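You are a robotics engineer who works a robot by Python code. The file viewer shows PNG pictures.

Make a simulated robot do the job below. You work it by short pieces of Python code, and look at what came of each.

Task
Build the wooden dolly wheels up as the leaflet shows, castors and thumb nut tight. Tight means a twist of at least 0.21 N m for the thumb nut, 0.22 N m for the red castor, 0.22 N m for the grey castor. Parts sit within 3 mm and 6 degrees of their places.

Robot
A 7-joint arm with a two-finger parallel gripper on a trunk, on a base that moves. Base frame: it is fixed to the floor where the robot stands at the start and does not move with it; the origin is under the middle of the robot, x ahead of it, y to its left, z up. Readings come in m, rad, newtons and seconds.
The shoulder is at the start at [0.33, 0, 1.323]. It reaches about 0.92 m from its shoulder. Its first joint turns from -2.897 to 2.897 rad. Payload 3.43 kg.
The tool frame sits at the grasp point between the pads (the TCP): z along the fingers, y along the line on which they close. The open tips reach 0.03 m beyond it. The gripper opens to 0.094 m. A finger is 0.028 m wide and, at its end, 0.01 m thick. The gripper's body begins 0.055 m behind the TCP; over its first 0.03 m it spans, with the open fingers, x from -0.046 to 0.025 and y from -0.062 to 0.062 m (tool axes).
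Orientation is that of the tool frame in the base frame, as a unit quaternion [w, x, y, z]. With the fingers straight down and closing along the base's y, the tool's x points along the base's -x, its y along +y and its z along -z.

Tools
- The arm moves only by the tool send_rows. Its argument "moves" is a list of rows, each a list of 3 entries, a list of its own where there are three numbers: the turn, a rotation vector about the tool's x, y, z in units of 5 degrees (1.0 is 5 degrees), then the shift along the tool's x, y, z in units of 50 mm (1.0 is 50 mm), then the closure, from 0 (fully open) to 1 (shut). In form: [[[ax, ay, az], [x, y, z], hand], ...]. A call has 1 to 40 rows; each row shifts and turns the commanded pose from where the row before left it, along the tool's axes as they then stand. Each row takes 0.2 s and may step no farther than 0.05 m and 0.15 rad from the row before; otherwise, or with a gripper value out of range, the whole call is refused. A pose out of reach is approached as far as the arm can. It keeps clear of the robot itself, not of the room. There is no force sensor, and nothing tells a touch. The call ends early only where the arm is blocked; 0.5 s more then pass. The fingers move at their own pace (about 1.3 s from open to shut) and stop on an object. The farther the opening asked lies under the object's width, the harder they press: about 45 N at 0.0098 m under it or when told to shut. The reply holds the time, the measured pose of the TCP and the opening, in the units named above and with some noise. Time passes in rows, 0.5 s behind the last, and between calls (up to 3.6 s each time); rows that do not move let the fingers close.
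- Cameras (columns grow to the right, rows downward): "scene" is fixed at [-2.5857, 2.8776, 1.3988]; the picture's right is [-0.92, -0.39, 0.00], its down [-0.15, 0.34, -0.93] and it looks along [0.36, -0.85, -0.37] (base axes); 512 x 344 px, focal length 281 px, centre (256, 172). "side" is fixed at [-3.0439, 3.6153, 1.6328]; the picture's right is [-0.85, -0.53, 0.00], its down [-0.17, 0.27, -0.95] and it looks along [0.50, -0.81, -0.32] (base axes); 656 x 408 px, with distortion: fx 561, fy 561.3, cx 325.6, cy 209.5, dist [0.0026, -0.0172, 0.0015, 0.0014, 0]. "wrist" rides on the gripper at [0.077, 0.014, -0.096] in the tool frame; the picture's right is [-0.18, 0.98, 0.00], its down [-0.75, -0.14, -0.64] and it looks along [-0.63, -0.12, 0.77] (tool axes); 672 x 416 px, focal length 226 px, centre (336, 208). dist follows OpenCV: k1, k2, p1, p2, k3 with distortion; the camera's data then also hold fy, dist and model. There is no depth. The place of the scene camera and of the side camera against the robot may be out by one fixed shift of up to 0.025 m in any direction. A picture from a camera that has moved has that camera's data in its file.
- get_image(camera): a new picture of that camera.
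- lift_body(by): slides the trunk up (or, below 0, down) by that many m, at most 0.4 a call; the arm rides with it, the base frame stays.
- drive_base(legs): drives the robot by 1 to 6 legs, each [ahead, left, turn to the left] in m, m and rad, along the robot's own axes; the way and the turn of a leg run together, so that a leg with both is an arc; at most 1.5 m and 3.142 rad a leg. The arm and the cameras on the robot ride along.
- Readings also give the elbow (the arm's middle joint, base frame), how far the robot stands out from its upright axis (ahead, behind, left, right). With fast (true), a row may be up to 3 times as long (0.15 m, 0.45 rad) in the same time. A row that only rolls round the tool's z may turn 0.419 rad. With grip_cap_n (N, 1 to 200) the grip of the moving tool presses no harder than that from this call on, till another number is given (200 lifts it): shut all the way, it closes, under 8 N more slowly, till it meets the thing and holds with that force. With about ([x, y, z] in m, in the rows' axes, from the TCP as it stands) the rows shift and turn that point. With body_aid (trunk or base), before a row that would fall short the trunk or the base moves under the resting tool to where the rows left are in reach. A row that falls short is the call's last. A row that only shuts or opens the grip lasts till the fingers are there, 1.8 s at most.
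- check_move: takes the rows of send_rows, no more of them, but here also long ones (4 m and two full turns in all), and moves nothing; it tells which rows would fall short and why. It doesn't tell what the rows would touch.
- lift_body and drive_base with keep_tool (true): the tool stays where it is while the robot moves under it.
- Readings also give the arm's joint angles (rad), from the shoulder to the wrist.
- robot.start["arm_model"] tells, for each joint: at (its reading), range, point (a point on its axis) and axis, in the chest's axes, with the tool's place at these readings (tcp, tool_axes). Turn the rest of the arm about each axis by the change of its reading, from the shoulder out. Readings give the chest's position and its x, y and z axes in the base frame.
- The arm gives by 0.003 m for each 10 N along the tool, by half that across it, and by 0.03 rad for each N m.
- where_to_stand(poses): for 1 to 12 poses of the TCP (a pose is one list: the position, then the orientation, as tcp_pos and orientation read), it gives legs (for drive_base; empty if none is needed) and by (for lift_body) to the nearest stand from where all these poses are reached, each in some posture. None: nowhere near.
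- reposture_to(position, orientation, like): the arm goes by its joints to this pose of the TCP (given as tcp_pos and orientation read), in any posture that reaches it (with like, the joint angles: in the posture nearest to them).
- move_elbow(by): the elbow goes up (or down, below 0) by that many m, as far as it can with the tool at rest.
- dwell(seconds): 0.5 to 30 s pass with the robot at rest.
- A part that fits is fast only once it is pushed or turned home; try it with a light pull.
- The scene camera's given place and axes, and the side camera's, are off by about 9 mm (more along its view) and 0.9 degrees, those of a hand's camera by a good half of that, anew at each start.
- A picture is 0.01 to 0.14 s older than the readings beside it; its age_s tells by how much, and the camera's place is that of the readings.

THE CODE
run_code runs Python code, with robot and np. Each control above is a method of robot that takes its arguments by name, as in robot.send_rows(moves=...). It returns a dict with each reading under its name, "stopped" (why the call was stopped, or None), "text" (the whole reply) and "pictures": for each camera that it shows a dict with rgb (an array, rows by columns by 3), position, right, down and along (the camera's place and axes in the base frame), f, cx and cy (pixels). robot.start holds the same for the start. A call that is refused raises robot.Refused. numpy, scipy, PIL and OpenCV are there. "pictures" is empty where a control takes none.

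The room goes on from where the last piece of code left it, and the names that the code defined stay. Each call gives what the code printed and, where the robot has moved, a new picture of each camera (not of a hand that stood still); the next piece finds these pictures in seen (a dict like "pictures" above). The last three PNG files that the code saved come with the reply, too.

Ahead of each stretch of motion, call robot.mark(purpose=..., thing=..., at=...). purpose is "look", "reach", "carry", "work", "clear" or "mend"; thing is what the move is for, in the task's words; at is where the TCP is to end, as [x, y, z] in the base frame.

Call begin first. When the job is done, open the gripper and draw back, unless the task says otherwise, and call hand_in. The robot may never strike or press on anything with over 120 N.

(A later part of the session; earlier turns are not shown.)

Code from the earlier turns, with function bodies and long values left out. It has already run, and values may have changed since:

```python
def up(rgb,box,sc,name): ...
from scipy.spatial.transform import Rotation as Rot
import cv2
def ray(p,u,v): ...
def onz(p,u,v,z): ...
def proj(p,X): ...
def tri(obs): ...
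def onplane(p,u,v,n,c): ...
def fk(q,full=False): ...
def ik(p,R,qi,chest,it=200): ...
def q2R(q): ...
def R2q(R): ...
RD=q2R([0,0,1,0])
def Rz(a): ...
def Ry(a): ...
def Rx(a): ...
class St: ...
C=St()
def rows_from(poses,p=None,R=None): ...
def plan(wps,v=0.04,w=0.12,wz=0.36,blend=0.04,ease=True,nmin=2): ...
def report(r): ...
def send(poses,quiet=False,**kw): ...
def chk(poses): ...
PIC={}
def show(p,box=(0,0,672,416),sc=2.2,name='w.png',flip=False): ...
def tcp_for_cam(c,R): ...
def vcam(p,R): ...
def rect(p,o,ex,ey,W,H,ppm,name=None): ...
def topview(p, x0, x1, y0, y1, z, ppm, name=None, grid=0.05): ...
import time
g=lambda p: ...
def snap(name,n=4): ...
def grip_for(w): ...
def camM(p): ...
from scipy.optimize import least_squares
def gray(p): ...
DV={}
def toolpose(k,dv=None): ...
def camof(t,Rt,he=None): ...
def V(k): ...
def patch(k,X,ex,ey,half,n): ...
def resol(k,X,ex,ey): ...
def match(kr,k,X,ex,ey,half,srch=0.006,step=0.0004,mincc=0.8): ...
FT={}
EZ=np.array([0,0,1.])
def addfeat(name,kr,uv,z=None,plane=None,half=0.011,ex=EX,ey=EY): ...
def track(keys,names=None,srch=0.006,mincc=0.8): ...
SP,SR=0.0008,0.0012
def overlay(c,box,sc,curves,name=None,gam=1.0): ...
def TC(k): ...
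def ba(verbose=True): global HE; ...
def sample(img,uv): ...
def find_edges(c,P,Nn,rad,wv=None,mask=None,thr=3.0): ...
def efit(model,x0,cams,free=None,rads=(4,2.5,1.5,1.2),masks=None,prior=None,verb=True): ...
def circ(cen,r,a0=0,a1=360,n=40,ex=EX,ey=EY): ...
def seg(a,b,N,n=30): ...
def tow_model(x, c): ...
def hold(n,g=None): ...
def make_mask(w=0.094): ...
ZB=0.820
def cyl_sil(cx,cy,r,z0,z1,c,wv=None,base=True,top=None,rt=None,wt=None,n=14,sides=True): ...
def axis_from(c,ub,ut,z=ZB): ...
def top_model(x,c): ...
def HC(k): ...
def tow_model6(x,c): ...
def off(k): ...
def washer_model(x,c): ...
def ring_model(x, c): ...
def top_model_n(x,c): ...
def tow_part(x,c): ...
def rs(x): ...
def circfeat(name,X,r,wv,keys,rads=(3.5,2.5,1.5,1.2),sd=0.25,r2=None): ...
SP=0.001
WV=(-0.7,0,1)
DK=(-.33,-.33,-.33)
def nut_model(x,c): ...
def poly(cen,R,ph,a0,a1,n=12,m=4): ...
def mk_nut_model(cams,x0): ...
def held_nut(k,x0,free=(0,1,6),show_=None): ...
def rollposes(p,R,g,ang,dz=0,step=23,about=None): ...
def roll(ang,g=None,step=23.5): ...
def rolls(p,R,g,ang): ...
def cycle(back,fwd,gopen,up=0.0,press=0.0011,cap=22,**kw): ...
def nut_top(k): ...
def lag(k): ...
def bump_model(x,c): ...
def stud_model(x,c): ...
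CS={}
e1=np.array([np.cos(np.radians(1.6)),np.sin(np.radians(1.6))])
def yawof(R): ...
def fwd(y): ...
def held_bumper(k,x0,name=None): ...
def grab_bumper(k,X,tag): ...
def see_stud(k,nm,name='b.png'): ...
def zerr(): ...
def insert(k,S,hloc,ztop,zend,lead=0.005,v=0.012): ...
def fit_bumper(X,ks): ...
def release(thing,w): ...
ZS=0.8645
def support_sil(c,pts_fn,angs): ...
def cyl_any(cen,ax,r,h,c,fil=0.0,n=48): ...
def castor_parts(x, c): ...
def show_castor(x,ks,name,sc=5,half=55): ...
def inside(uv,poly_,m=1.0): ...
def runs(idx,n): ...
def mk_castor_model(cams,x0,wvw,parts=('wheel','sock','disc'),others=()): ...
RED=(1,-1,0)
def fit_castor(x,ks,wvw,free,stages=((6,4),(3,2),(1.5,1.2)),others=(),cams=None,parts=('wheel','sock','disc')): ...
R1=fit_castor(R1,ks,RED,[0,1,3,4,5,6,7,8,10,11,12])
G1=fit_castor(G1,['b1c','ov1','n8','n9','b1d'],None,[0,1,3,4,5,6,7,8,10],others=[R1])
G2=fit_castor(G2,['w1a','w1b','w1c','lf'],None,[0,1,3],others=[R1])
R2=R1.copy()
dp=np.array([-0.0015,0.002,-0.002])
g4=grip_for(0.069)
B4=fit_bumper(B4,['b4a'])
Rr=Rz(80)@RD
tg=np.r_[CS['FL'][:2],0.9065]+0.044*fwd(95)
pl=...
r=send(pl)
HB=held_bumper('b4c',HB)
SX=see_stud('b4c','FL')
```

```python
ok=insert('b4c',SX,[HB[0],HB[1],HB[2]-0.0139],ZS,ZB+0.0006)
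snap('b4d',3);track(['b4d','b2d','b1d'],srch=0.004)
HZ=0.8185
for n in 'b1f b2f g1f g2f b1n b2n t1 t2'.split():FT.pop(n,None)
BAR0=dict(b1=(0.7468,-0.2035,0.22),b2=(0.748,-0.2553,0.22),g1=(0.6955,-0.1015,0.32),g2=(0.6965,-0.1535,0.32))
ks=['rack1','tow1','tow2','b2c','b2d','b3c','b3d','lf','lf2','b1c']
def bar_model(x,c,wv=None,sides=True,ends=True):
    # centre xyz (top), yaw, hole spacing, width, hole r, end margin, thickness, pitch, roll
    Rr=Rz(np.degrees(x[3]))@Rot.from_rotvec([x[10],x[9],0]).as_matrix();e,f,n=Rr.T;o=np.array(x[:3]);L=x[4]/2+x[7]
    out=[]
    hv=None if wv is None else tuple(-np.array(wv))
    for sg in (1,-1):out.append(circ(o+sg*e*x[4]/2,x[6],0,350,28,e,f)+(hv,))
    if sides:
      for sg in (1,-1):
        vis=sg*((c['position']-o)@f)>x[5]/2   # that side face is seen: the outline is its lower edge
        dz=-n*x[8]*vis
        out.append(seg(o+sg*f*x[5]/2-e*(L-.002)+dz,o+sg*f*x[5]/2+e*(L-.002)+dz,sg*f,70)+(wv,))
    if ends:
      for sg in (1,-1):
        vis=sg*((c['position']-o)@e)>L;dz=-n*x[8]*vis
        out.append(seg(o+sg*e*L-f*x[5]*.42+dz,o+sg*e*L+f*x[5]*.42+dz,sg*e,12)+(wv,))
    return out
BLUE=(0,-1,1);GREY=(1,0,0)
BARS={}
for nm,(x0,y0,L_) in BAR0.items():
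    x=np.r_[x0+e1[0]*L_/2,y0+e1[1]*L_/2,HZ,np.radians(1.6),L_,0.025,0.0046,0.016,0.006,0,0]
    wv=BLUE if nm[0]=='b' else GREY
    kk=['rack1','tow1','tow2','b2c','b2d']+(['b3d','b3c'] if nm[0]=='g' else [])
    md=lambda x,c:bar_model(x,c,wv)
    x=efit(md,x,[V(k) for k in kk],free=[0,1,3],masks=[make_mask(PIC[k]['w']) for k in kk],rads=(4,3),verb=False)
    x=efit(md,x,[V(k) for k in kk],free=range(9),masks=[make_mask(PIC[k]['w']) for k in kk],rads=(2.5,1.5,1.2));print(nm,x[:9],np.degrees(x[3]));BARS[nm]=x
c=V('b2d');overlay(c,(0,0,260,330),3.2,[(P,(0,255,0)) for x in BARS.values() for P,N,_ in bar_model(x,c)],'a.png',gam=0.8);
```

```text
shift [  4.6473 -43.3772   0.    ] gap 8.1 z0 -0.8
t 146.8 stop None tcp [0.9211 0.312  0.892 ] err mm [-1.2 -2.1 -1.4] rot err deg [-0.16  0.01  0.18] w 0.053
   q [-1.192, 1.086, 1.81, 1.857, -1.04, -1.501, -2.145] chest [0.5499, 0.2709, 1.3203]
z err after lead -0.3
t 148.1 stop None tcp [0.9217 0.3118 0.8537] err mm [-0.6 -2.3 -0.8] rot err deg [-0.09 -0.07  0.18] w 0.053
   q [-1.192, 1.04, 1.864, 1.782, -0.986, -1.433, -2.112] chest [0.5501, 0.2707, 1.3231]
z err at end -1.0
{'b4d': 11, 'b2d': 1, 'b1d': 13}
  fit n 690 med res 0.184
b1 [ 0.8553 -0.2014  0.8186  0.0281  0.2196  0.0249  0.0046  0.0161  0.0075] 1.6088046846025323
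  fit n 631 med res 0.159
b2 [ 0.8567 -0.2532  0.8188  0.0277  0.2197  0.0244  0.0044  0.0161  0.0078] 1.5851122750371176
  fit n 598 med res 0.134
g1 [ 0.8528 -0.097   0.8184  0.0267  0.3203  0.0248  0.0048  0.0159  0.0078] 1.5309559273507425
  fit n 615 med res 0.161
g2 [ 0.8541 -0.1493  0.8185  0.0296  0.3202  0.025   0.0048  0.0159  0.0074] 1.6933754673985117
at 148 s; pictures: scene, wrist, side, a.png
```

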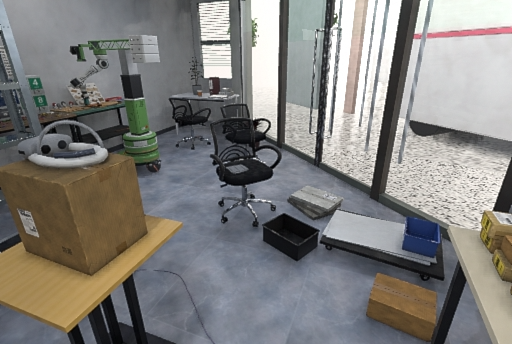

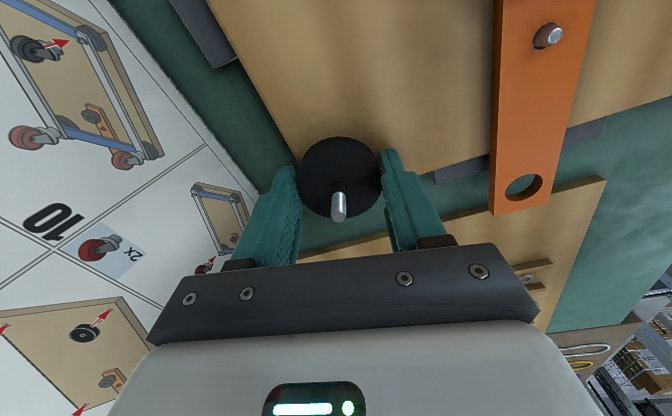

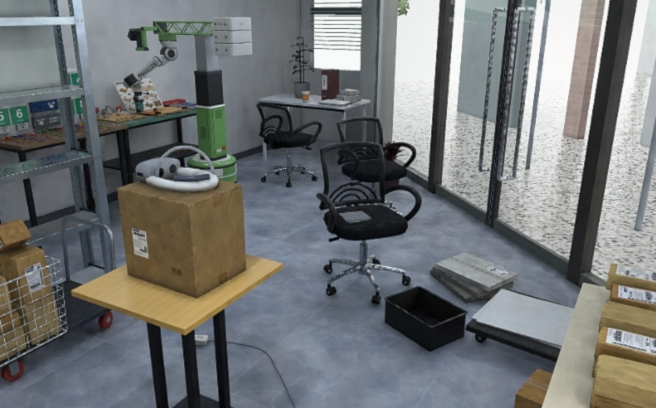

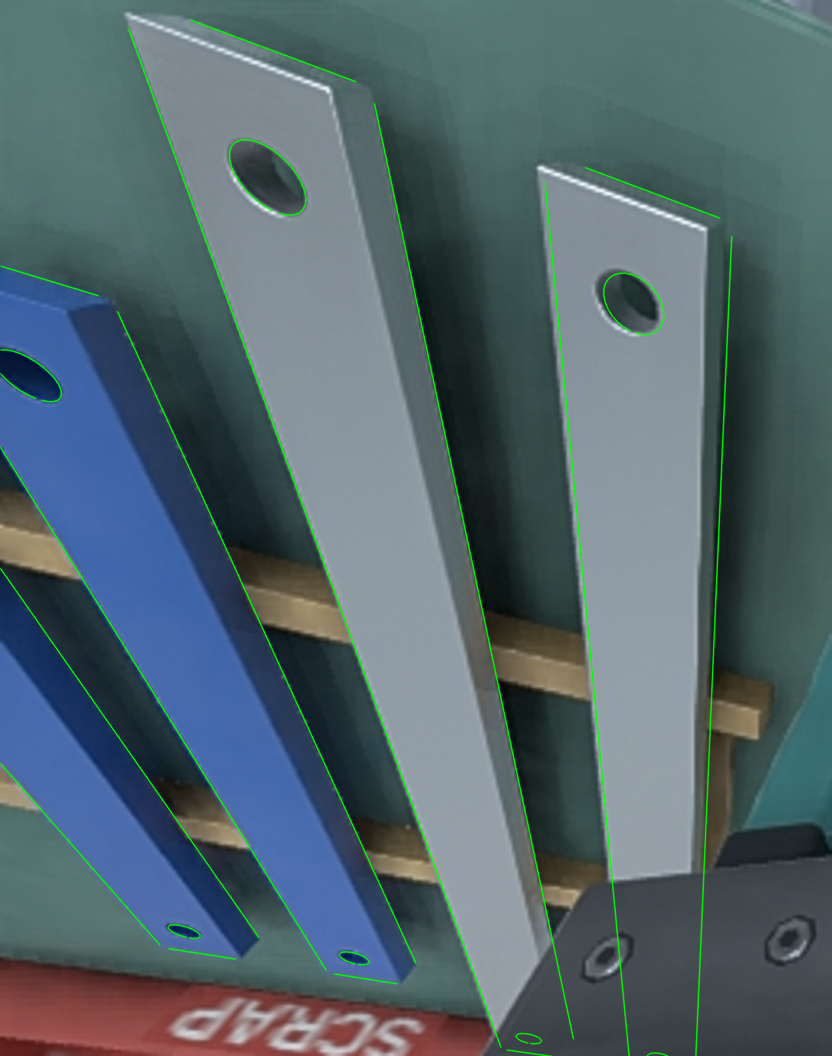

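```python
def vis_mask(c,P,occ):
    uv=proj(c,P);ok=np.ones(len(P),bool)
    for pl in occ:ok&=~inside(uv,pl,2.0)
    return ok
def bar_hull(x,c):
    e=np.array([np.cos(x[3]),np.sin(x[3]),0]);f=np.cross(EZ,e);L=x[4]/2+x[7]
    P=np.array([np.array(x[:3])+a*e+b*f-d*EZ for a in np.linspace(-L,L,12) for b in(-x[5]/2,x[5]/2) for d in(0,x[8])])
    P=P[(P-c['position'])@c['along']>0.02]
    return cv2.convexHull(proj(c,P).astype(np.float32))[:,0]
def rail_lines(rl):
    # x of rail 1, x of rail 2 (at y=-0.2), yaw, width, z top
    e=np.array([np.cos(rl[2]),np.sin(rl[2]),0]);f=np.cross(EZ,e);out=[]
    for xr in rl[:2]:
        for sg in (1,-1):
            o=np.array([xr,-0.2,rl[4]])+sg*e*rl[3]/2;out.append(seg(o-0.13*f,o+0.125*f,sg*e,130))
    return out
def posed(k,dv):
    t,Rt=toolpose(k);c=camof(t+dv[:3],Rot.from_rotvec(dv[3:]).as_matrix()@Rt);c['rgb']=PIC[k]['rgb'];return c
def joint_fit(model,x0,keys,sig,rads=(3,2,1.5,1.2),xprior=None,esd=0.5,feats=True,commit=True):
    """model(x,cam,k)->list of (P,N,wv,sel); per view pose corrections; point features tie the views"""
    nx=len(x0);y=np.r_[x0,np.zeros(6*len(keys))];mks={k:make_mask(PIC[k].get('w',0.094)) for k in keys}
    F={k:[f for f in FT.values() if k in f['obs'] and len(f['obs'])>=3] for k in keys}
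    FXs={k:np.array([f['X'] for f in F[k]]).reshape(-1,3) for k in keys};FU_={k:np.array([f['obs'][k] for f in F[k]]).reshape(-1,2) for k in keys}
    for rad in rads:
        E={}
        for j,k in enumerate(keys):
            c=posed(k,y[nx+6*j:nx+6*j+6]);E[k]=[]
            for P,N,wv,sel in model(y[:nx],c,k,True):
                q,n,ok=find_edges(c,P,N,rad,wv,mks[k]);ok&=sel&((P-c['position'])@c['along']>0.02);E[k].append((np.nan_to_num(q),np.nan_to_num(n),ok))
        def res(y):
            out=[]
            for j,k in enumerate(keys):
                dv=y[nx+6*j:nx+6*j+6];c=posed(k,dv)
                for (P,N,wv,_),(q,n,ok) in zip(model(y[:nx],c,k,False),E[k]):
                    e_=((proj(c,P[ok])-q[ok])*n[ok]).sum(1);s_=0.25*rad;out.append(np.sign(e_)*s_*np.sqrt(np.log1p((e_/s_)**2))/esd)
                if feats and len(F[k]):
                    e_=(proj(c,FXs[k])-FU_[k]).ravel();out.append(np.sign(e_)*0.3*np.sqrt(np.log1p((e_/0.3)**2))/0.15)
                d0=DV.get(k,np.zeros(6))+dv;out.append(d0/np.repeat([SP,SR],3))
            if xprior is not None:out.append(xprior(y[:nx]))
            return np.concatenate(out)
        sol=least_squares(res,y,x_scale=1e-3,max_nfev=12);y=sol.x
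    cov=np.linalg.pinv(sol.jac.T@sol.jac);sd=np.sqrt(np.diag(cov))
    for j,k in enumerate(keys):
        dv=y[nx+6*j:nx+6*j+6];print('  ',k,'feat',len(F[k]),'edges',sum(e[2].sum() for e in E[k]),'dv',np.round(dv[:3]*1000,2),np.round(np.degrees(dv[3:]),3),'sd',np.round(sd[nx+6*j:nx+6*j+3]*1000,2),np.round(np.degrees(sd[nx+6*j+3:nx+6*j+6]),3))
        if commit:DV[k]=DV.get(k,np.zeros(6))+dv
    return y[:nx]
NM=['b1','b2','g1','g2']
def unpack(x):
    bars={n:np.r_[x[3*i:3*i+2],x[12],x[3*i+2],0.22 if n[0]=='b' else 0.32,x[13],x[14],0.016,x[15],0,0] for i,n in enumerate(NM)}
    return bars,np.r_[x[16:20],x[12]-x[15]]
PRESENT=set(NM)
def rack_model(x,c,k,want,present=None):
    bars,rl=unpack(x);out=[];present=PRESENT if present is None else present
    if want:
        hull={n:bar_hull(bars[n],c) for n in present}
        if k in('rack1','tow1','tow2'):hull['t']=bar_hull(np.r_[0.860,-0.3133,0.8186,0.028,0.134,0.034,0,0.016,0.008],c)
    for n in NM:
        if n not in present:continue
        for P,N,wv in bar_model(bars[n],c,BLUE if n[0]=='b' else GREY):
            out.append((P,N,wv,vis_mask(c,P,[h for m_,h in hull.items() if m_!=n]) if want else None))
    for P,N in rail_lines(rl):out.append((P,N,(1,0,0),vis_mask(c,P,list(hull.values())) if want else None))
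    return out
x0=np.r_[np.concatenate([BARS[n][[0,1,3]] for n in NM]),0.8186,0.025,0.0047,0.008,0.8005,0.9115,np.radians(1.6),0.010]
ks=['rack1','tow1','tow2','b2c','b2d','b3d']
t0=time.time()
RK=joint_fit(rack_model,x0,ks,None);print(time.time()-t0)
BARS,RL=unpack(RK)
for n in NM:print(n,BARS[n][:9],np.degrees(BARS[n][3]))
print(RL)
def draw(k,model,x,box,sc,name,**kw):
    c=V(k);cur=[]
    for P,N,wv,sel in model(x,c,k,True,**kw):
        sel=sel&((P-c['position'])@c['along']>0.02)
        for r_ in runs(np.nonzero(sel)[0],0):cur.append((P[r_],(0,255,0)))
    return overlay(c,box,sc,cur,name,gam=0.8)
draw('tow2',rack_model,RK,(330,0,672,280),4,'a.png');
```

```text
rack1 feat 63 edges 890 dv [ 0.   -0.   -0.22] [ 0.024 -0.009 -0.001] sd [0.11 0.1  0.14] [0.017 0.019 0.013]
   tow1 feat 3 edges 452 dv [-0.22 -0.23  0.4 ] [ 0.002  0.066 -0.014] sd [0.17 0.15 0.23] [0.04  0.04  0.028]
   tow2 feat 1 edges 348 dv [-0.14 -0.22  0.49] [-0.037  0.057 -0.003] sd [0.15 0.14 0.22] [0.039 0.04  0.03 ]
   b2c feat 1 edges 710 dv [0.   0.05 0.35] [-0.03   0.098  0.013] sd [0.14 0.14 0.19] [0.031 0.029 0.027]
   b2d feat 0 edges 648 dv [-0.34  1.13  0.74] [ 0.047  0.03  -0.016] sd [0.14 0.14 0.22] [0.039 0.025 0.028]
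   b3d feat 21 edges 139 dv [-0.17  0.05 -0.01] [ 0.009 -0.049 -0.037] sd [0.09 0.09 0.08] [0.033 0.049 0.019]
76.15051221847534
b1 [ 0.8555 -0.2013  0.8186  0.0277  0.22    0.0247  0.0048  0.016   0.0078] 1.5856243962497998
b2 [ 0.857  -0.2533  0.8186  0.0275  0.22    0.0247  0.0048  0.016   0.0078] 1.5744553776383277
g1 [ 0.8526 -0.097   0.8186  0.0271  0.32    0.0247  0.0048  0.016   0.0078] 1.5545995609163346
g2 [ 0.854  -0.1491  0.8186  0.0277  0.32    0.0247  0.0048  0.016   0.0078] 1.5875299272521037
[0.8002 0.9102 0.0282 0.0119 0.8107]
at 148 s; pictures: a.png
```

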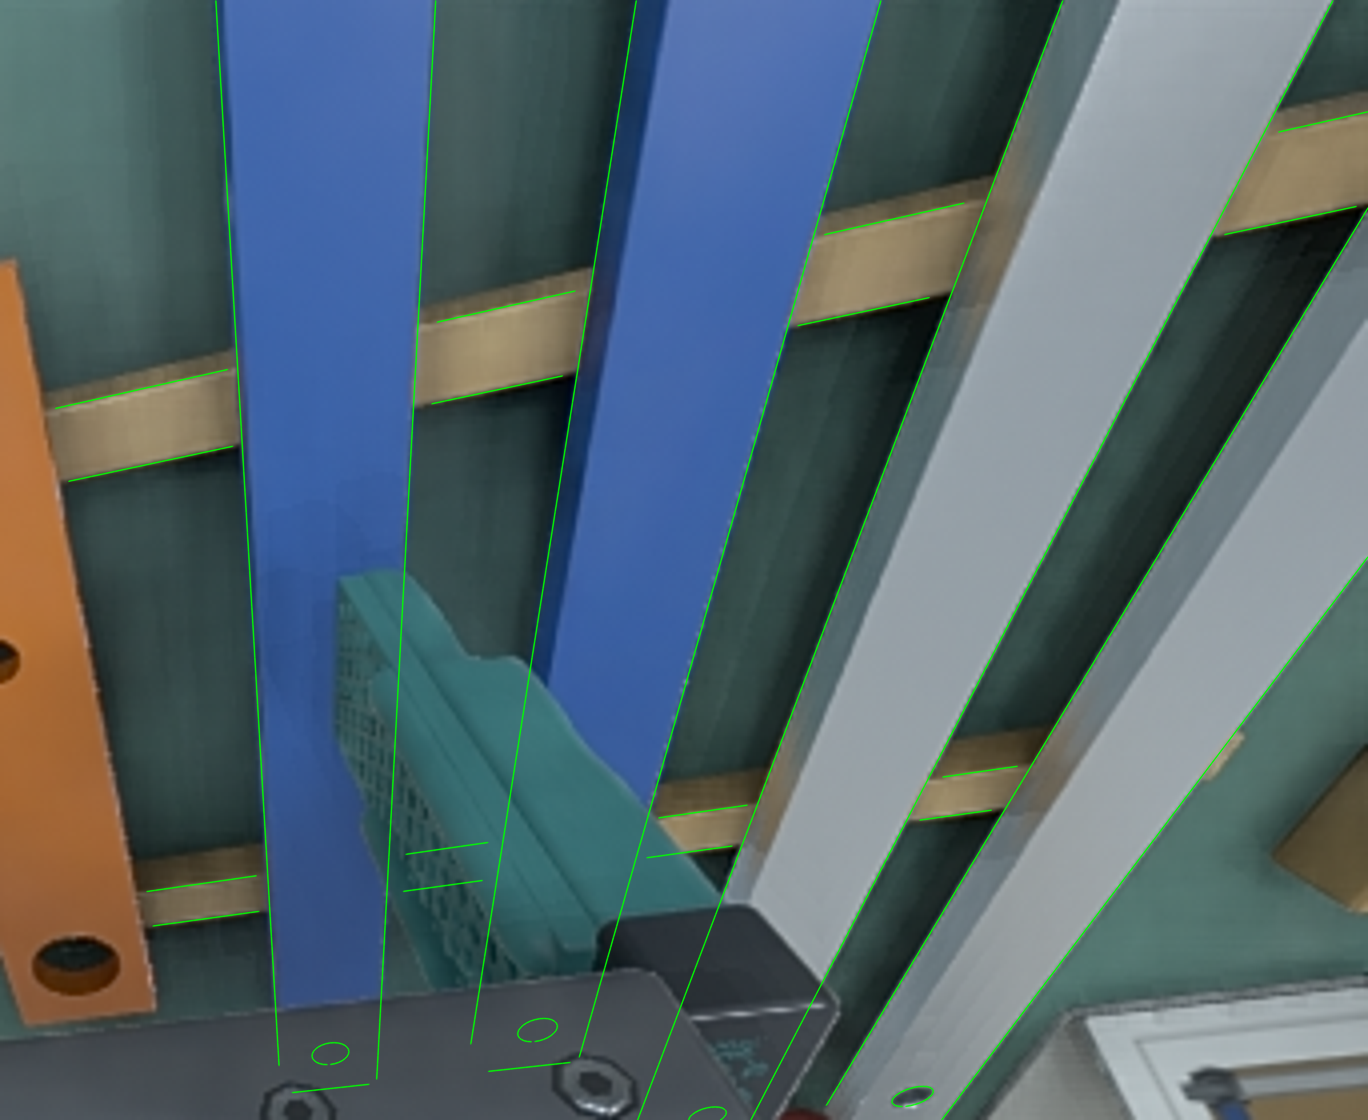

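```python
release('bumper',0.066)
gbar=grip_for(0.039)
def reach_bar(n,via,dp=np.array([0.0,0.0,0.0])):
    x=BARS[n];Rr=Rz(np.degrees(x[3]))@RD;tg=np.array([x[0],x[1],0.8392])-dp
    robot.mark(purpose='reach',thing='blue bar' if n[0]=='b' else 'grey bar',at=list(tg))
    pl=plan(via+[(tg+[0,0.012,0.05],Rr,gbar),(tg+[0,0,0.022],Rr,gbar,0.02),(tg,Rr,gbar,0.014)],blend=0.015,v=0.045)
    return send(pl)
r=reach_bar('b1',[(C.p+[0,0,0.052],C.R,C.g,0.028),(np.array([0.89,0.15,0.925]),Rz(50)@RD,gbar)])
snap('bb1a',4);track(['bb1a'],srch=0.004)
def localize(k,model,x,rads=(5,3,1.5,1.2),**kw):
    return joint_fit(lambda x_,c,k_,w:model(x,c,k_,w,**kw),np.zeros(0),[k],None,rads=rads)
localize('bb1a',rack_model,RK)
t,Rt=toolpose('bb1a');print(off('bb1a'),'bar in hand frame',RD@Rt.T@(BARS['b1'][:3]-t)*1000,np.degrees(BARS['b1'][3])-yawof(Rt))
draw('bb1a',rack_model,RK,(150,0,672,330),2.6,'a.png');
```

```text
t 153.0 stop None tcp [ 0.855  -0.2024  0.8385] err mm [-0.5 -1.1 -0.7] rot err deg [-0.23  0.23  0.02] w 0.0397
   q [0.386, 1.047, 1.51, 0.976, -1.101, -1.328, -1.429] chest [0.5498, 0.2693, 1.321]
{'bb1a': 2}
   bb1a feat 2 edges 377 dv [ 0.63  0.56 -0.19] [ 0.025  0.08  -0.124] sd [0.03 0.04 0.05] [0.034 0.03  0.015]
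(array([ 0.0001, -0.0012,  0.0002]), array([-0.0047,  0.0024, -0.0005])) bar in hand frame [  0.0114   1.3134 -20.8177] 0.028963004852362362
at 153 s; pictures: scene, wrist, side, a.png
```

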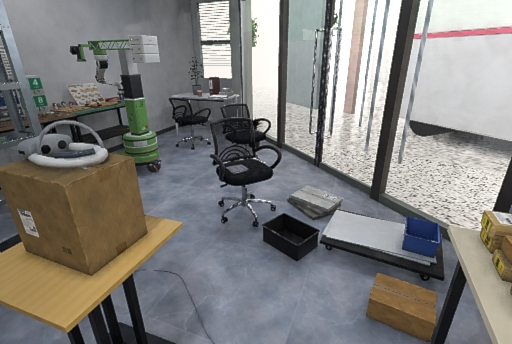

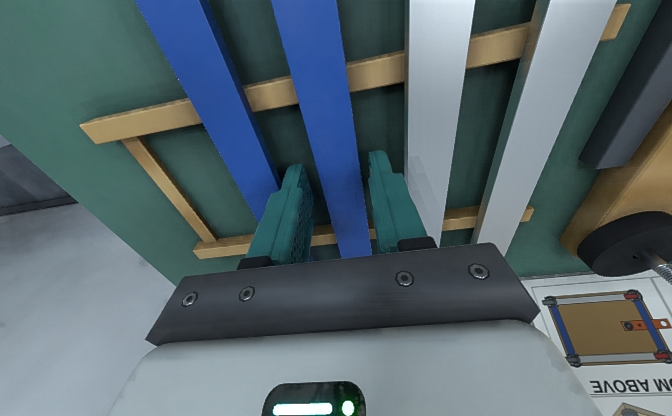

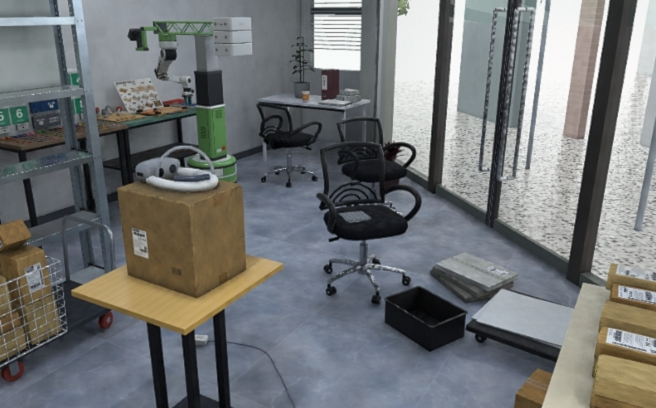

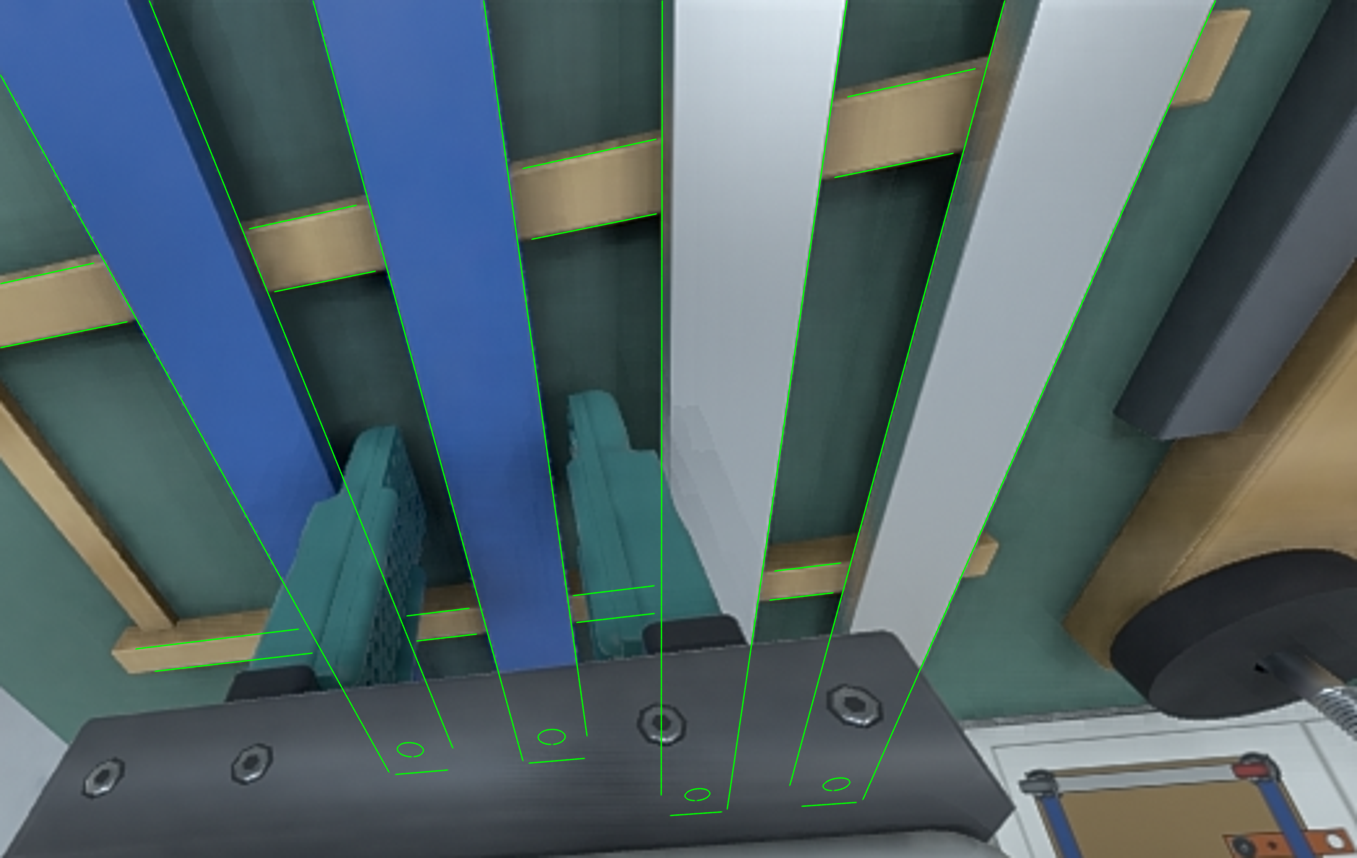

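```python
def held_bar(k,x0,wv,free=(1,2,3,9),name=None):
    hc=HC(k);mk=make_mask(PIC[k]['w'])
    def md(x,c):
        Rr=Rz(np.degrees(x[3]))@Rot.from_rotvec([0,x[9],0]).as_matrix();e,f,n=Rr.T;o=np.array(x[:3]);out=[]
        for sg in (1,-1):
            dz=-n*x[8]*(sg>0)
            out.append(seg(o+sg*f*x[5]/2-e*0.082+dz,o+sg*f*x[5]/2+e*0.066+dz,sg*f,120)+(wv,))
        return out
    x=efit(md,x0,[hc],free=free,masks=[mk],rads=(4,2.5,1.5,1.2))
    print('bar in hand',np.round(x[:3]*1000,2),'yaw',round(np.degrees(x[3]),3),'pitch',round(np.degrees(x[9]),3))
    if name:overlay(hc,(250,0,410,265),3.5,[(P,(0,255,0)) for P,N,_ in md(x,hc)],name,gam=0.8)
    return x
def grip_bar(n,tag):
    send(hold(1,grip_for(0.012)))
    PRESENT.discard(n)
    snap(tag,4);track([tag],srch=0.004)
    def mdl(x,c,k,want):
        m=rack_model(x,c,k,want)
        if want:
            h=bar_hull(BARS[n],c);m=[(P,N,wv,sel&vis_mask(c,P,[h])) for P,N,wv,sel in m]
        return m
    localize(tag,mdl,RK)
    t,Rt=toolpose(tag);x=BARS[n].copy();x[:3]=RD@Rt.T@(BARS[n][:3]-t);x[3]=0;x[1]=0
    Rrel=RD@Rt.T@Rz(np.degrees(BARS[n][3]));x[9]=-np.arcsin(Rrel[2,0]);print('expected z, pitch',x[2],np.degrees(x[9]))
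    wv=BLUE if n[0]=='b' else GREY
    held_bar(tag,x,wv)
    return held_bar(tag,x,wv,free=(1,3))
HBAR=grip_bar('b1','bb1b')
def mid(a,b):
    d=CS[b][:2]-CS[a][:2];return (CS[a][:2]+CS[b][:2])/2,np.degrees(np.arctan2(d[1],d[0]))
ctr,yw=mid('NL','FL');print(ctr,yw)
robot.mark(purpose='carry',thing='blue bar',at=[*ctr,0.863])
dp=np.array([-0.0015,0.0008,-0.0006])
Rr=Rz(yw-np.degrees(HBAR[3]))@RD
zh=ZS+0.005+0.008-HBAR[2]
tg=np.r_[ctr,zh]-Rr@RD.T@np.r_[HBAR[:2],0]-dp
pl=plan([(C.p+[0,0.002,0.045],C.R,C.g,0.025),(np.array([0.85,-0.15,0.918]),C.R,C.g,0.035),(tg+[0.002,-0.05,0.012],Rr,C.g,0.04),(tg,Rr,C.g,0.018)],blend=0.02);chk(pl)
r=send(pl)
snap('bb1c',6);track(['bb1c'],srch=0.004)
for n in ('W2','W3','W4','W5'):circfeat(n,None,0.008,WV,['bb1c'])
show(PIC['bb1c'],sc=2)
```

```text
t 154.0 stop None tcp [ 0.8581 -0.2041  0.8397] err mm [ 2.6 -2.8  0.5] rot err deg [-0.23  0.23  0.02] w 0.0244
   q [0.386, 1.047, 1.508, 0.974, -1.101, -1.328, -1.428] chest [0.5498, 0.2693, 1.321]
{'bb1b': 2}
   bb1b feat 2 edges 323 dv [-0.37 -0.17  0.53] [-0.036 -0.01  -0.023] sd [0.03 0.04 0.05] [0.031 0.028 0.015]
expected z, pitch -0.02089137774624996 -0.16591569383836358
  fit n 124 med res 0.046
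bar in hand [ -0.57  -0.28 -19.62] yaw 0.226 pitch -0.656
  fit n 125 med res 0.157
bar in hand [ -0.57  -0.52 -20.89] yaw 0.093 pitch -0.166
[0.8114 0.3106] 1.6103710636601607
every row is in reach
t 158.2 stop None tcp [0.8114 0.3087 0.8971] err mm [-2.  -1.6 -1.9] rot err deg [-0.11 -0.   -0.03] w 0.0244
   q [-1.199, 1.391, 2.157, 2.173, -1.066, -1.215, -1.15] chest [0.5511, 0.2695, 1.3203]
{'bb1c': 30}
   W2 bb1c [778.9 512.8   8. ] 1.0 
   W5 bb1c [1008.3  580.3    8.6] 0.79
at 158 s; pictures: scene, wrist, side, w.png
```

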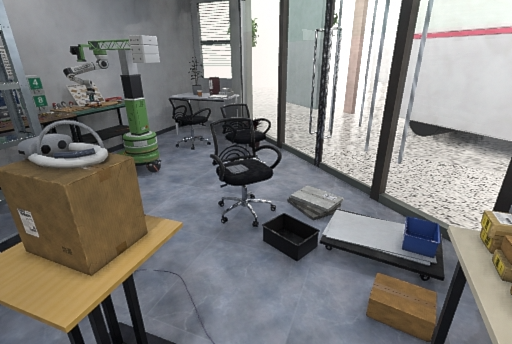

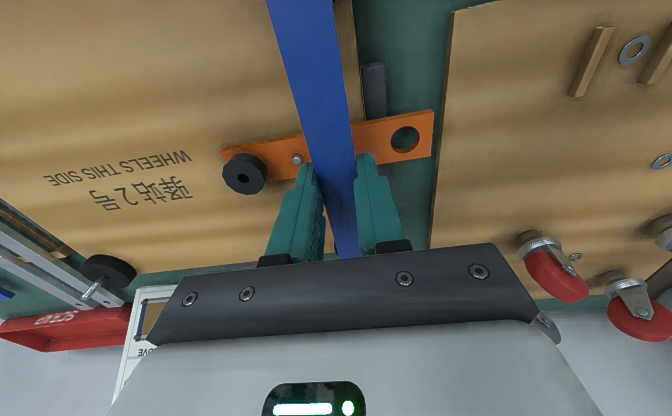

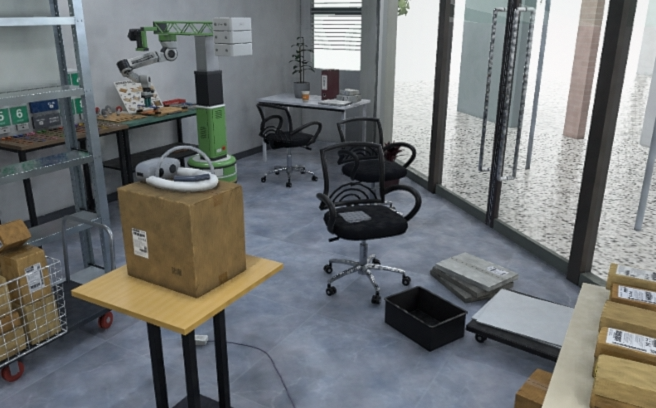

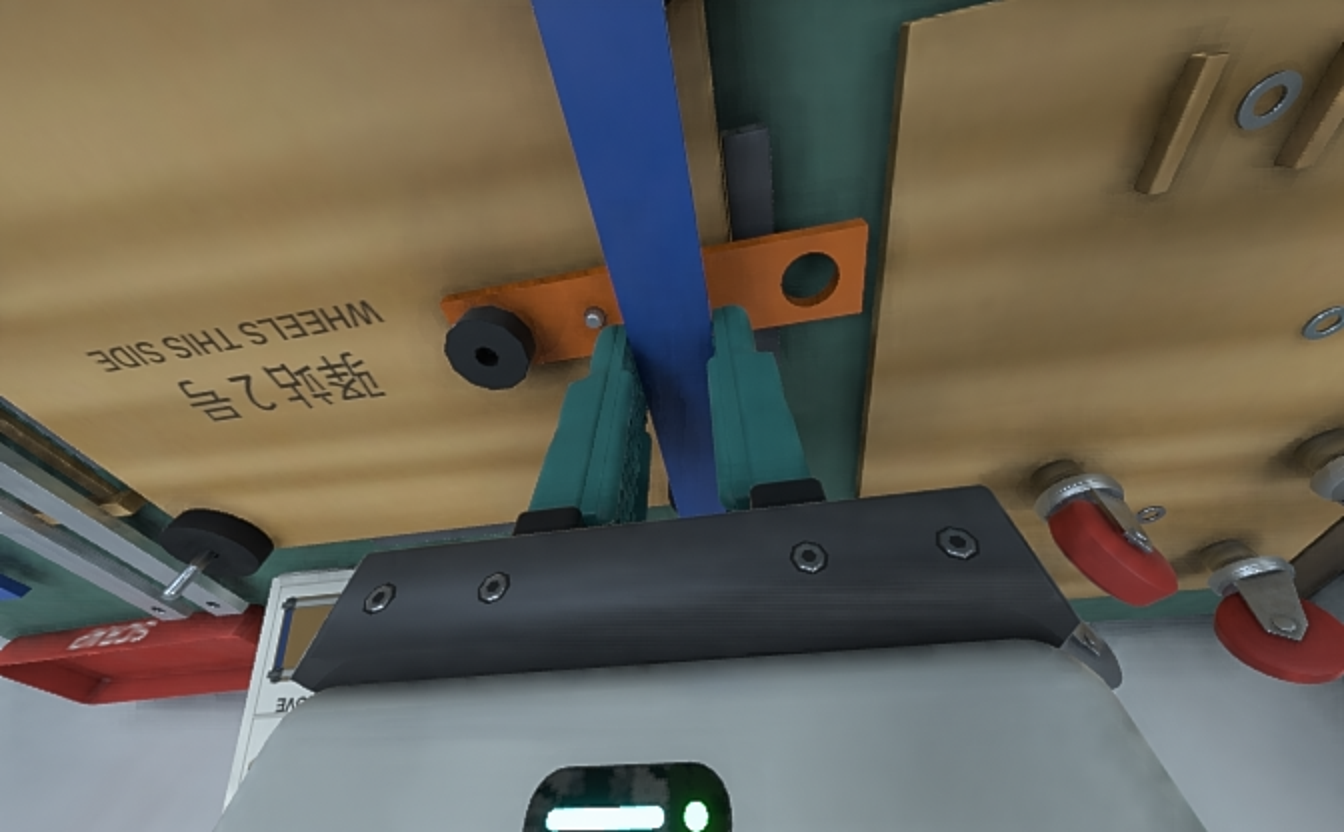

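```python
FT['W5']['obs'].pop('bb1c',None)
circfeat('TH',[0.8098,0.3608,0.828],0.0105,(-1,0,0.5),['b4c','b4d','b2a','bb1c','b1a','n7'])
circfeat('NH',[0.8133,0.2358,0.8478],0.0043,DK,['bb1c','b3c','b3d','b1c'])
circfeat('W3',None,0.008,WV,['bb1c','b4a'])
ba(1);print(FT['TH']['X'],FT['NH']['X'])
def loc_feats(k):
    joint_fit(lambda x_,c,k_,w:[],np.zeros(0),[k],None,rads=(1,))
loc_feats('bb1c')
def holes_err(k,H,a,b):
    t,Rt=toolpose(k);Rr=Rz(np.degrees(H[3]))@Rot.from_rotvec([0,H[9],0]).as_matrix();e=Rr[:,0];out=[]
    for sg,nm in ((-1,a),(1,b)):
        hw=t+Rt@RD.T@(H[:3]+sg*e*H[4]/2-Rr[:,2]*0.008);out.append(np.r_[CS[nm][:2]-hw[:2],hw[2]-ZS]);print(' ',nm,'stud - hole (mm), gap',np.round(out[-1]*1000,2))
    d=(out[0]+out[1])/2;u=CS[b][:2]-CS[a][:2];L_=np.linalg.norm(u);u/=L_;dv=out[1][:2]-out[0][:2]
    dy=np.degrees((u[0]*dv[1]-u[1]*dv[0])/L_);print('  shift',np.round(d[:2]*1000,2),'turn',round(dy,3));return d,dy,out
Hf=held_bar('bb1c',HBAR,BLUE);H2=held_bar('bb1c',HBAR,BLUE,free=(1,3))
holes_err('bb1c',Hf,'NL','FL');d,dy,_=holes_err('bb1c',H2,'NL','FL')
```

```text
TH b4c [810.7 360.8  10.8] 1.0 
   TH b4d [811.9 360.1  10.7] 1.0 
   TH b2a [810.4 361.1  10.8] 1.0 
   TH bb1c [809.4 361.3  10.7] 1.0 
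   TH b1a [810.4 360.8  10.6] 1.0 
   NH bb1c [812.  237.2   4.2] 1.0 
   NH b3c [813.3 234.9   4. ] 1.0 
HE [ 0.5674 -0.1315 -0.3429] [0.5686 0.4713 0.2448] sd [0.1992 0.2049 0.3789] [0.0249 0.0276 0.041 ]
bb1c     n  33 med 0.03 dv [ 0.4 -0.7  1. ] [-0.01  0.02  0.05] true-cmd [-1.8  0.1 -1.5] [-0.1   0.05  0.05]
[0.8104 0.3609 0.8277] [0.8132 0.2356 0.8474]
   bb1c feat 32 edges 0 dv [-0.  0.  0.] [-0.001  0.001  0.001] sd [0.07 0.09 0.05] [0.021 0.044 0.012]
  fit n 122 med res 0.062
bar in hand [ -0.57  -0.23 -19.06] yaw 0.193 pitch -1.073
  fit n 125 med res 0.218
bar in hand [ -0.57  -0.54 -20.89] yaw -0.008 pitch -0.166
  NL stud - hole (mm), gap [0.05 0.78 4.  ]
  FL stud - hole (mm), gap [0.41 0.19 7.93]
  shift [0.23 0.48] turn -0.155
  NL stud - hole (mm), gap [0.2  0.71 3.91]
  FL stud - hole (mm), gap [0.5  0.9  4.35]
  shift [0.35 0.81] turn 0.048
at 158 s; pictures: none, as the robot has not moved
```

```python
def bar_lead(d,dy,gap,tag,H,wv,lead=0.006):
    z0=zerr();Rn_=Rz(dy)@C.R;a=C.p+[d[0],d[1],0];tot=gap+lead
    n=4;pl=[(a-[0,0,0.001],Rn_,C.g)]+[(a-[0,0,0.001+(tot-0.001)*u],Rn_,C.g) for u in np.arange(1,n+1)/n]
    send(pl);z1=zerr();print('z err',round(z0*1000,1),'->',round(z1*1000,1))
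    snap(tag,4);track([tag],srch=0.004);loc_feats(tag);print(off(tag))
    return held_bar(tag,H,wv)
Hl=bar_lead([0.0003,0.00065],0,0.0045,'bb1d',HBAR,BLUE)
holes_err('bb1d',Hl,'NL','FL');
```

```text
t 159.5 stop None tcp [0.8129 0.3096 0.8866] err mm [-0.8 -1.3 -1.9] rot err deg [-0.11 -0.   -0.03] w 0.0244
   q [-1.197, 1.374, 2.173, 2.152, -1.049, -1.204, -1.141] chest [0.5512, 0.2694, 1.3202]
z err -2.2 -> -2.1
{'bb1d': 30}
   bb1d feat 30 edges 0 dv [-1.08  0.96  0.84] [-0.034  0.009  0.076] sd [0.14 0.16 0.27] [0.046 0.044 0.028]
(array([-0.0011, -0.0002, -0.0014]), array([-0.0017,  0.0011,  0.0003]))
  fit n 122 med res 0.064
bar in hand [ -0.57  -0.21 -19.06] yaw 0.209 pitch -1.039
  NL stud - hole (mm), gap [-1.02  0.38 -6.35]
  FL stud - hole (mm), gap [-0.67 -0.14 -2.62]
  shift [-0.85  0.12] turn -0.137
at 159 s; pictures: scene, wrist, side
```

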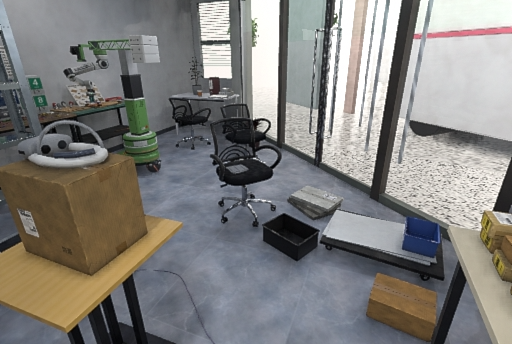

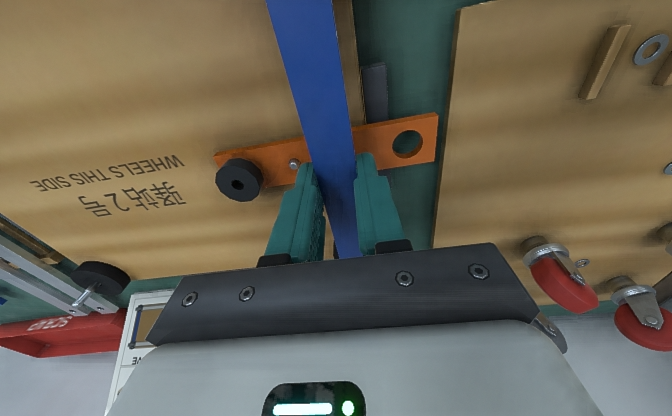

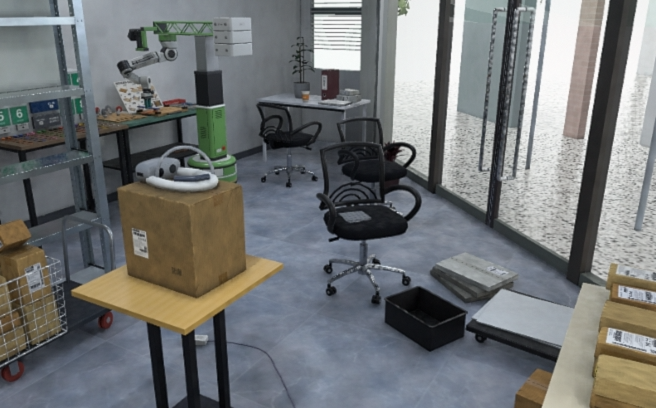

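```python
def bar_down(k,H,zb,d=(0,0)):
    t,Rt=toolpose(k);zc=(t+Rt@RD.T@np.r_[H[:2],H[2]-0.008])[2]
    send(plan([(C.p+[d[0],d[1],zb-zc],C.R,C.g,0.007)]));print('z err',round(zerr()*1000,1))
bar_down('bb1d',HBAR,0.8343,(-0.0005,0))
snap('bb1e',4);track(['bb1e'],srch=0.004);loc_feats('bb1e');print(off('bb1e'))
Hl=held_bar('bb1e',HBAR,BLUE);holes_err('bb1e',Hl,'NL','FL');
```

```text
t 160.7 stop None tcp [0.813  0.3101 0.8631] err mm [-0.2 -0.8 -1.5] rot err deg [-0.11 -0.   -0.03] w 0.0244
   q [-1.187, 1.339, 2.213, 2.101, -1.011, -1.173, -1.134] chest [0.5512, 0.2694, 1.32]
z err -1.7
{'bb1e': 28}
   bb1e feat 28 edges 0 dv [-0.56  0.4   0.03] [0.025 0.004 0.001] sd [0.13 0.17 0.24] [0.045 0.042 0.028]
(array([-0.0009, -0.0004, -0.002 ]), array([-0.0021,  0.0015,  0.0006]))
  fit n 123 med res 0.059
bar in hand [ -0.57  -0.17 -19.17] yaw 0.244 pitch -0.837
  NL stud - hole (mm), gap [ -0.68   0.62 -30.45]
  FL stud - hole (mm), gap [ -0.33  -0.09 -27.58]
  shift [-0.51  0.27] turn -0.187
at 161 s; pictures: scene, wrist, side
```

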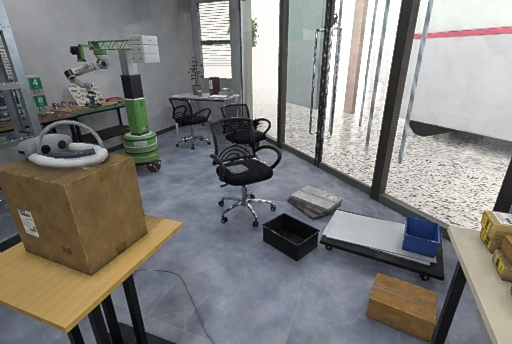

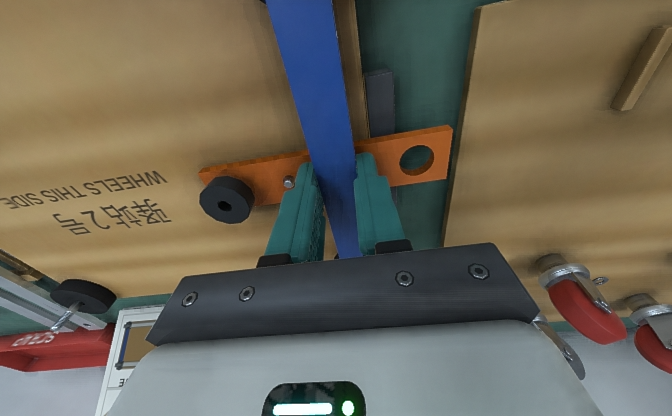

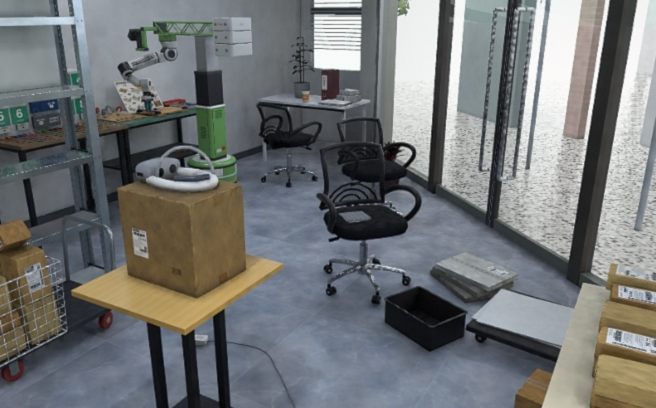

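```python
release('blue bar',0.034)
r=reach_bar('b2',[(C.p+[0,0,0.042],C.R,C.g,0.025),(np.array([0.825,0.15,0.92]),C.R,gbar)],dp=np.array([0.0001,-0.0012,0.0002]))
snap('bb2a',4);track(['bb2a'],srch=0.004)
localize('bb2a',rack_model,RK)
t,Rt=toolpose('bb2a');rel=RD@Rt.T@(BARS['b2'][:3]-t);print(off('bb2a'),'bar in hand frame',rel*1000,np.degrees(BARS['b2'][3])-yawof(Rt))
assert abs(rel[1])<0.003 and -0.024<rel[2]<-0.018
HBAR=grip_bar('b2','bb2b')
ctr,yw=mid('NR','FR');print(ctr,yw)
robot.mark(purpose='carry',thing='blue bar',at=[*ctr,0.863])
dp=np.array([-0.0003,-0.0003,-0.0005])
Rr=Rz(yw-np.degrees(HBAR[3]))@RD
zh=ZS+0.005+0.008-HBAR[2]
tg=np.r_[ctr,zh]-Rr@RD.T@np.r_[HBAR[:2],0]-dp
pl=plan([(C.p+[-0.002,0.002,0.045],C.R,C.g,0.025),(np.array([0.845,-0.19,0.912]),C.R,C.g,0.035),(tg+[0.004,-0.04,0.010],Rr,C.g,0.04),(tg,Rr,C.g,0.018)],blend=0.02)
r=send(pl)
snap('bb2c',6);track(['bb2c'],srch=0.004)
circfeat('NH',None,0.0043,DK,['bb2c']);circfeat('TH',None,0.0105,(-1,0,0.5),['bb2c'])
loc_feats('bb2c');print(off('bb2c'))
Hf=held_bar('bb2c',HBAR,BLUE);H2=held_bar('bb2c',HBAR,BLUE,free=(1,3))
holes_err('bb2c',Hf,'NR','FR');d,dy,_=holes_err('bb2c',H2,'NR','FR')
show(PIC['bb2c'],sc=2)
```

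```text
t 165.9 stop None tcp [ 0.8559 -0.2535  0.8378] err mm [-1.  -1.4 -1.2] rot err deg [-0.12  0.11  0.14] w 0.039
   q [0.597, 1.072, 1.393, 0.679, -1.117, -1.29, -1.326] chest [0.5507, 0.2697, 1.3213]
{'bb2a': 2}
   bb2a feat 2 edges 397 dv [ 1.21  0.72 -0.08] [-0.072  0.001  0.095] sd [0.03 0.04 0.09] [0.036 0.027 0.014]
(array([-0.0008, -0.0009, -0.0006]), array([-0.0009, -0.002 ,  0.002 ])) bar in hand frame [  0.8777  -0.2649 -19.8005] -0.11258239518236013
t 166.9 stop None tcp [ 0.856  -0.2536  0.8375] err mm [-0.9 -1.5 -1.5] rot err deg [-0.12  0.11  0.14] w 0.0244
   q [0.599, 1.072, 1.393, 0.675, -1.117, -1.29, -1.325] chest [0.5507, 0.2698, 1.3213]
{'bb2b': 2}
   bb2b feat 2 edges 315 dv [1.2  0.57 0.2 ] [-0.123  0.028  0.099] sd [0.04 0.09 0.15] [0.042 0.033 0.016]
expected z, pitch -0.019779516331164596 0.08012074461042457
  fit n 119 med res 0.047
bar in hand [  0.81  -0.26 -18.24] yaw 0.017 pitch -0.263
  fit n 122 med res 0.254
bar in hand [  0.81  -0.54 -19.78] yaw -0.117 pitch 0.08
[ 0.8203 -0.0093] 1.6103710636601607
t 169.8 stop None tcp [ 0.819  -0.0103  0.8966] err mm [-0.8 -1.8 -1.2] rot err deg [-0.12  0.11 -0.01] w 0.0244
   q [-0.255, 1.072, 1.766, 1.822, -1.038, -1.524, -1.662] chest [0.5497, 0.2703, 1.3213]
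{'bb2c': 50}
   bb2c feat 50 edges 0 dv [ 0.01 -1.21 -0.56] [ 0.002 -0.002 -0.008] sd [0.05 0.06 0.16] [0.032 0.02  0.011]
(array([-0.001 , -0.0004, -0.0007]), array([-0.0008, -0.0023, -0.0007]))
  fit n 120 med res 0.049
bar in hand [  0.81  -0.33 -18.49] yaw -0.067 pitch -0.06
  fit n 122 med res 0.233
bar in hand [  0.81  -0.56 -19.78] yaw -0.17 pitch 0.08
  NR stud - hole (mm), gap [ 0.45 -0.06  5.78]
  FR stud - hole (mm), gap [ 0.75 -0.09  6.5 ]
  shift [ 0.6  -0.08] turn -0.011
  NR stud - hole (mm), gap [ 0.46 -0.03  4.76]
  FR stud - hole (mm), gap [0.76 0.33 4.94]
  shift [0.61 0.15] turn 0.092
at 170 s; pictures: scene, wrist, side, w.png
```

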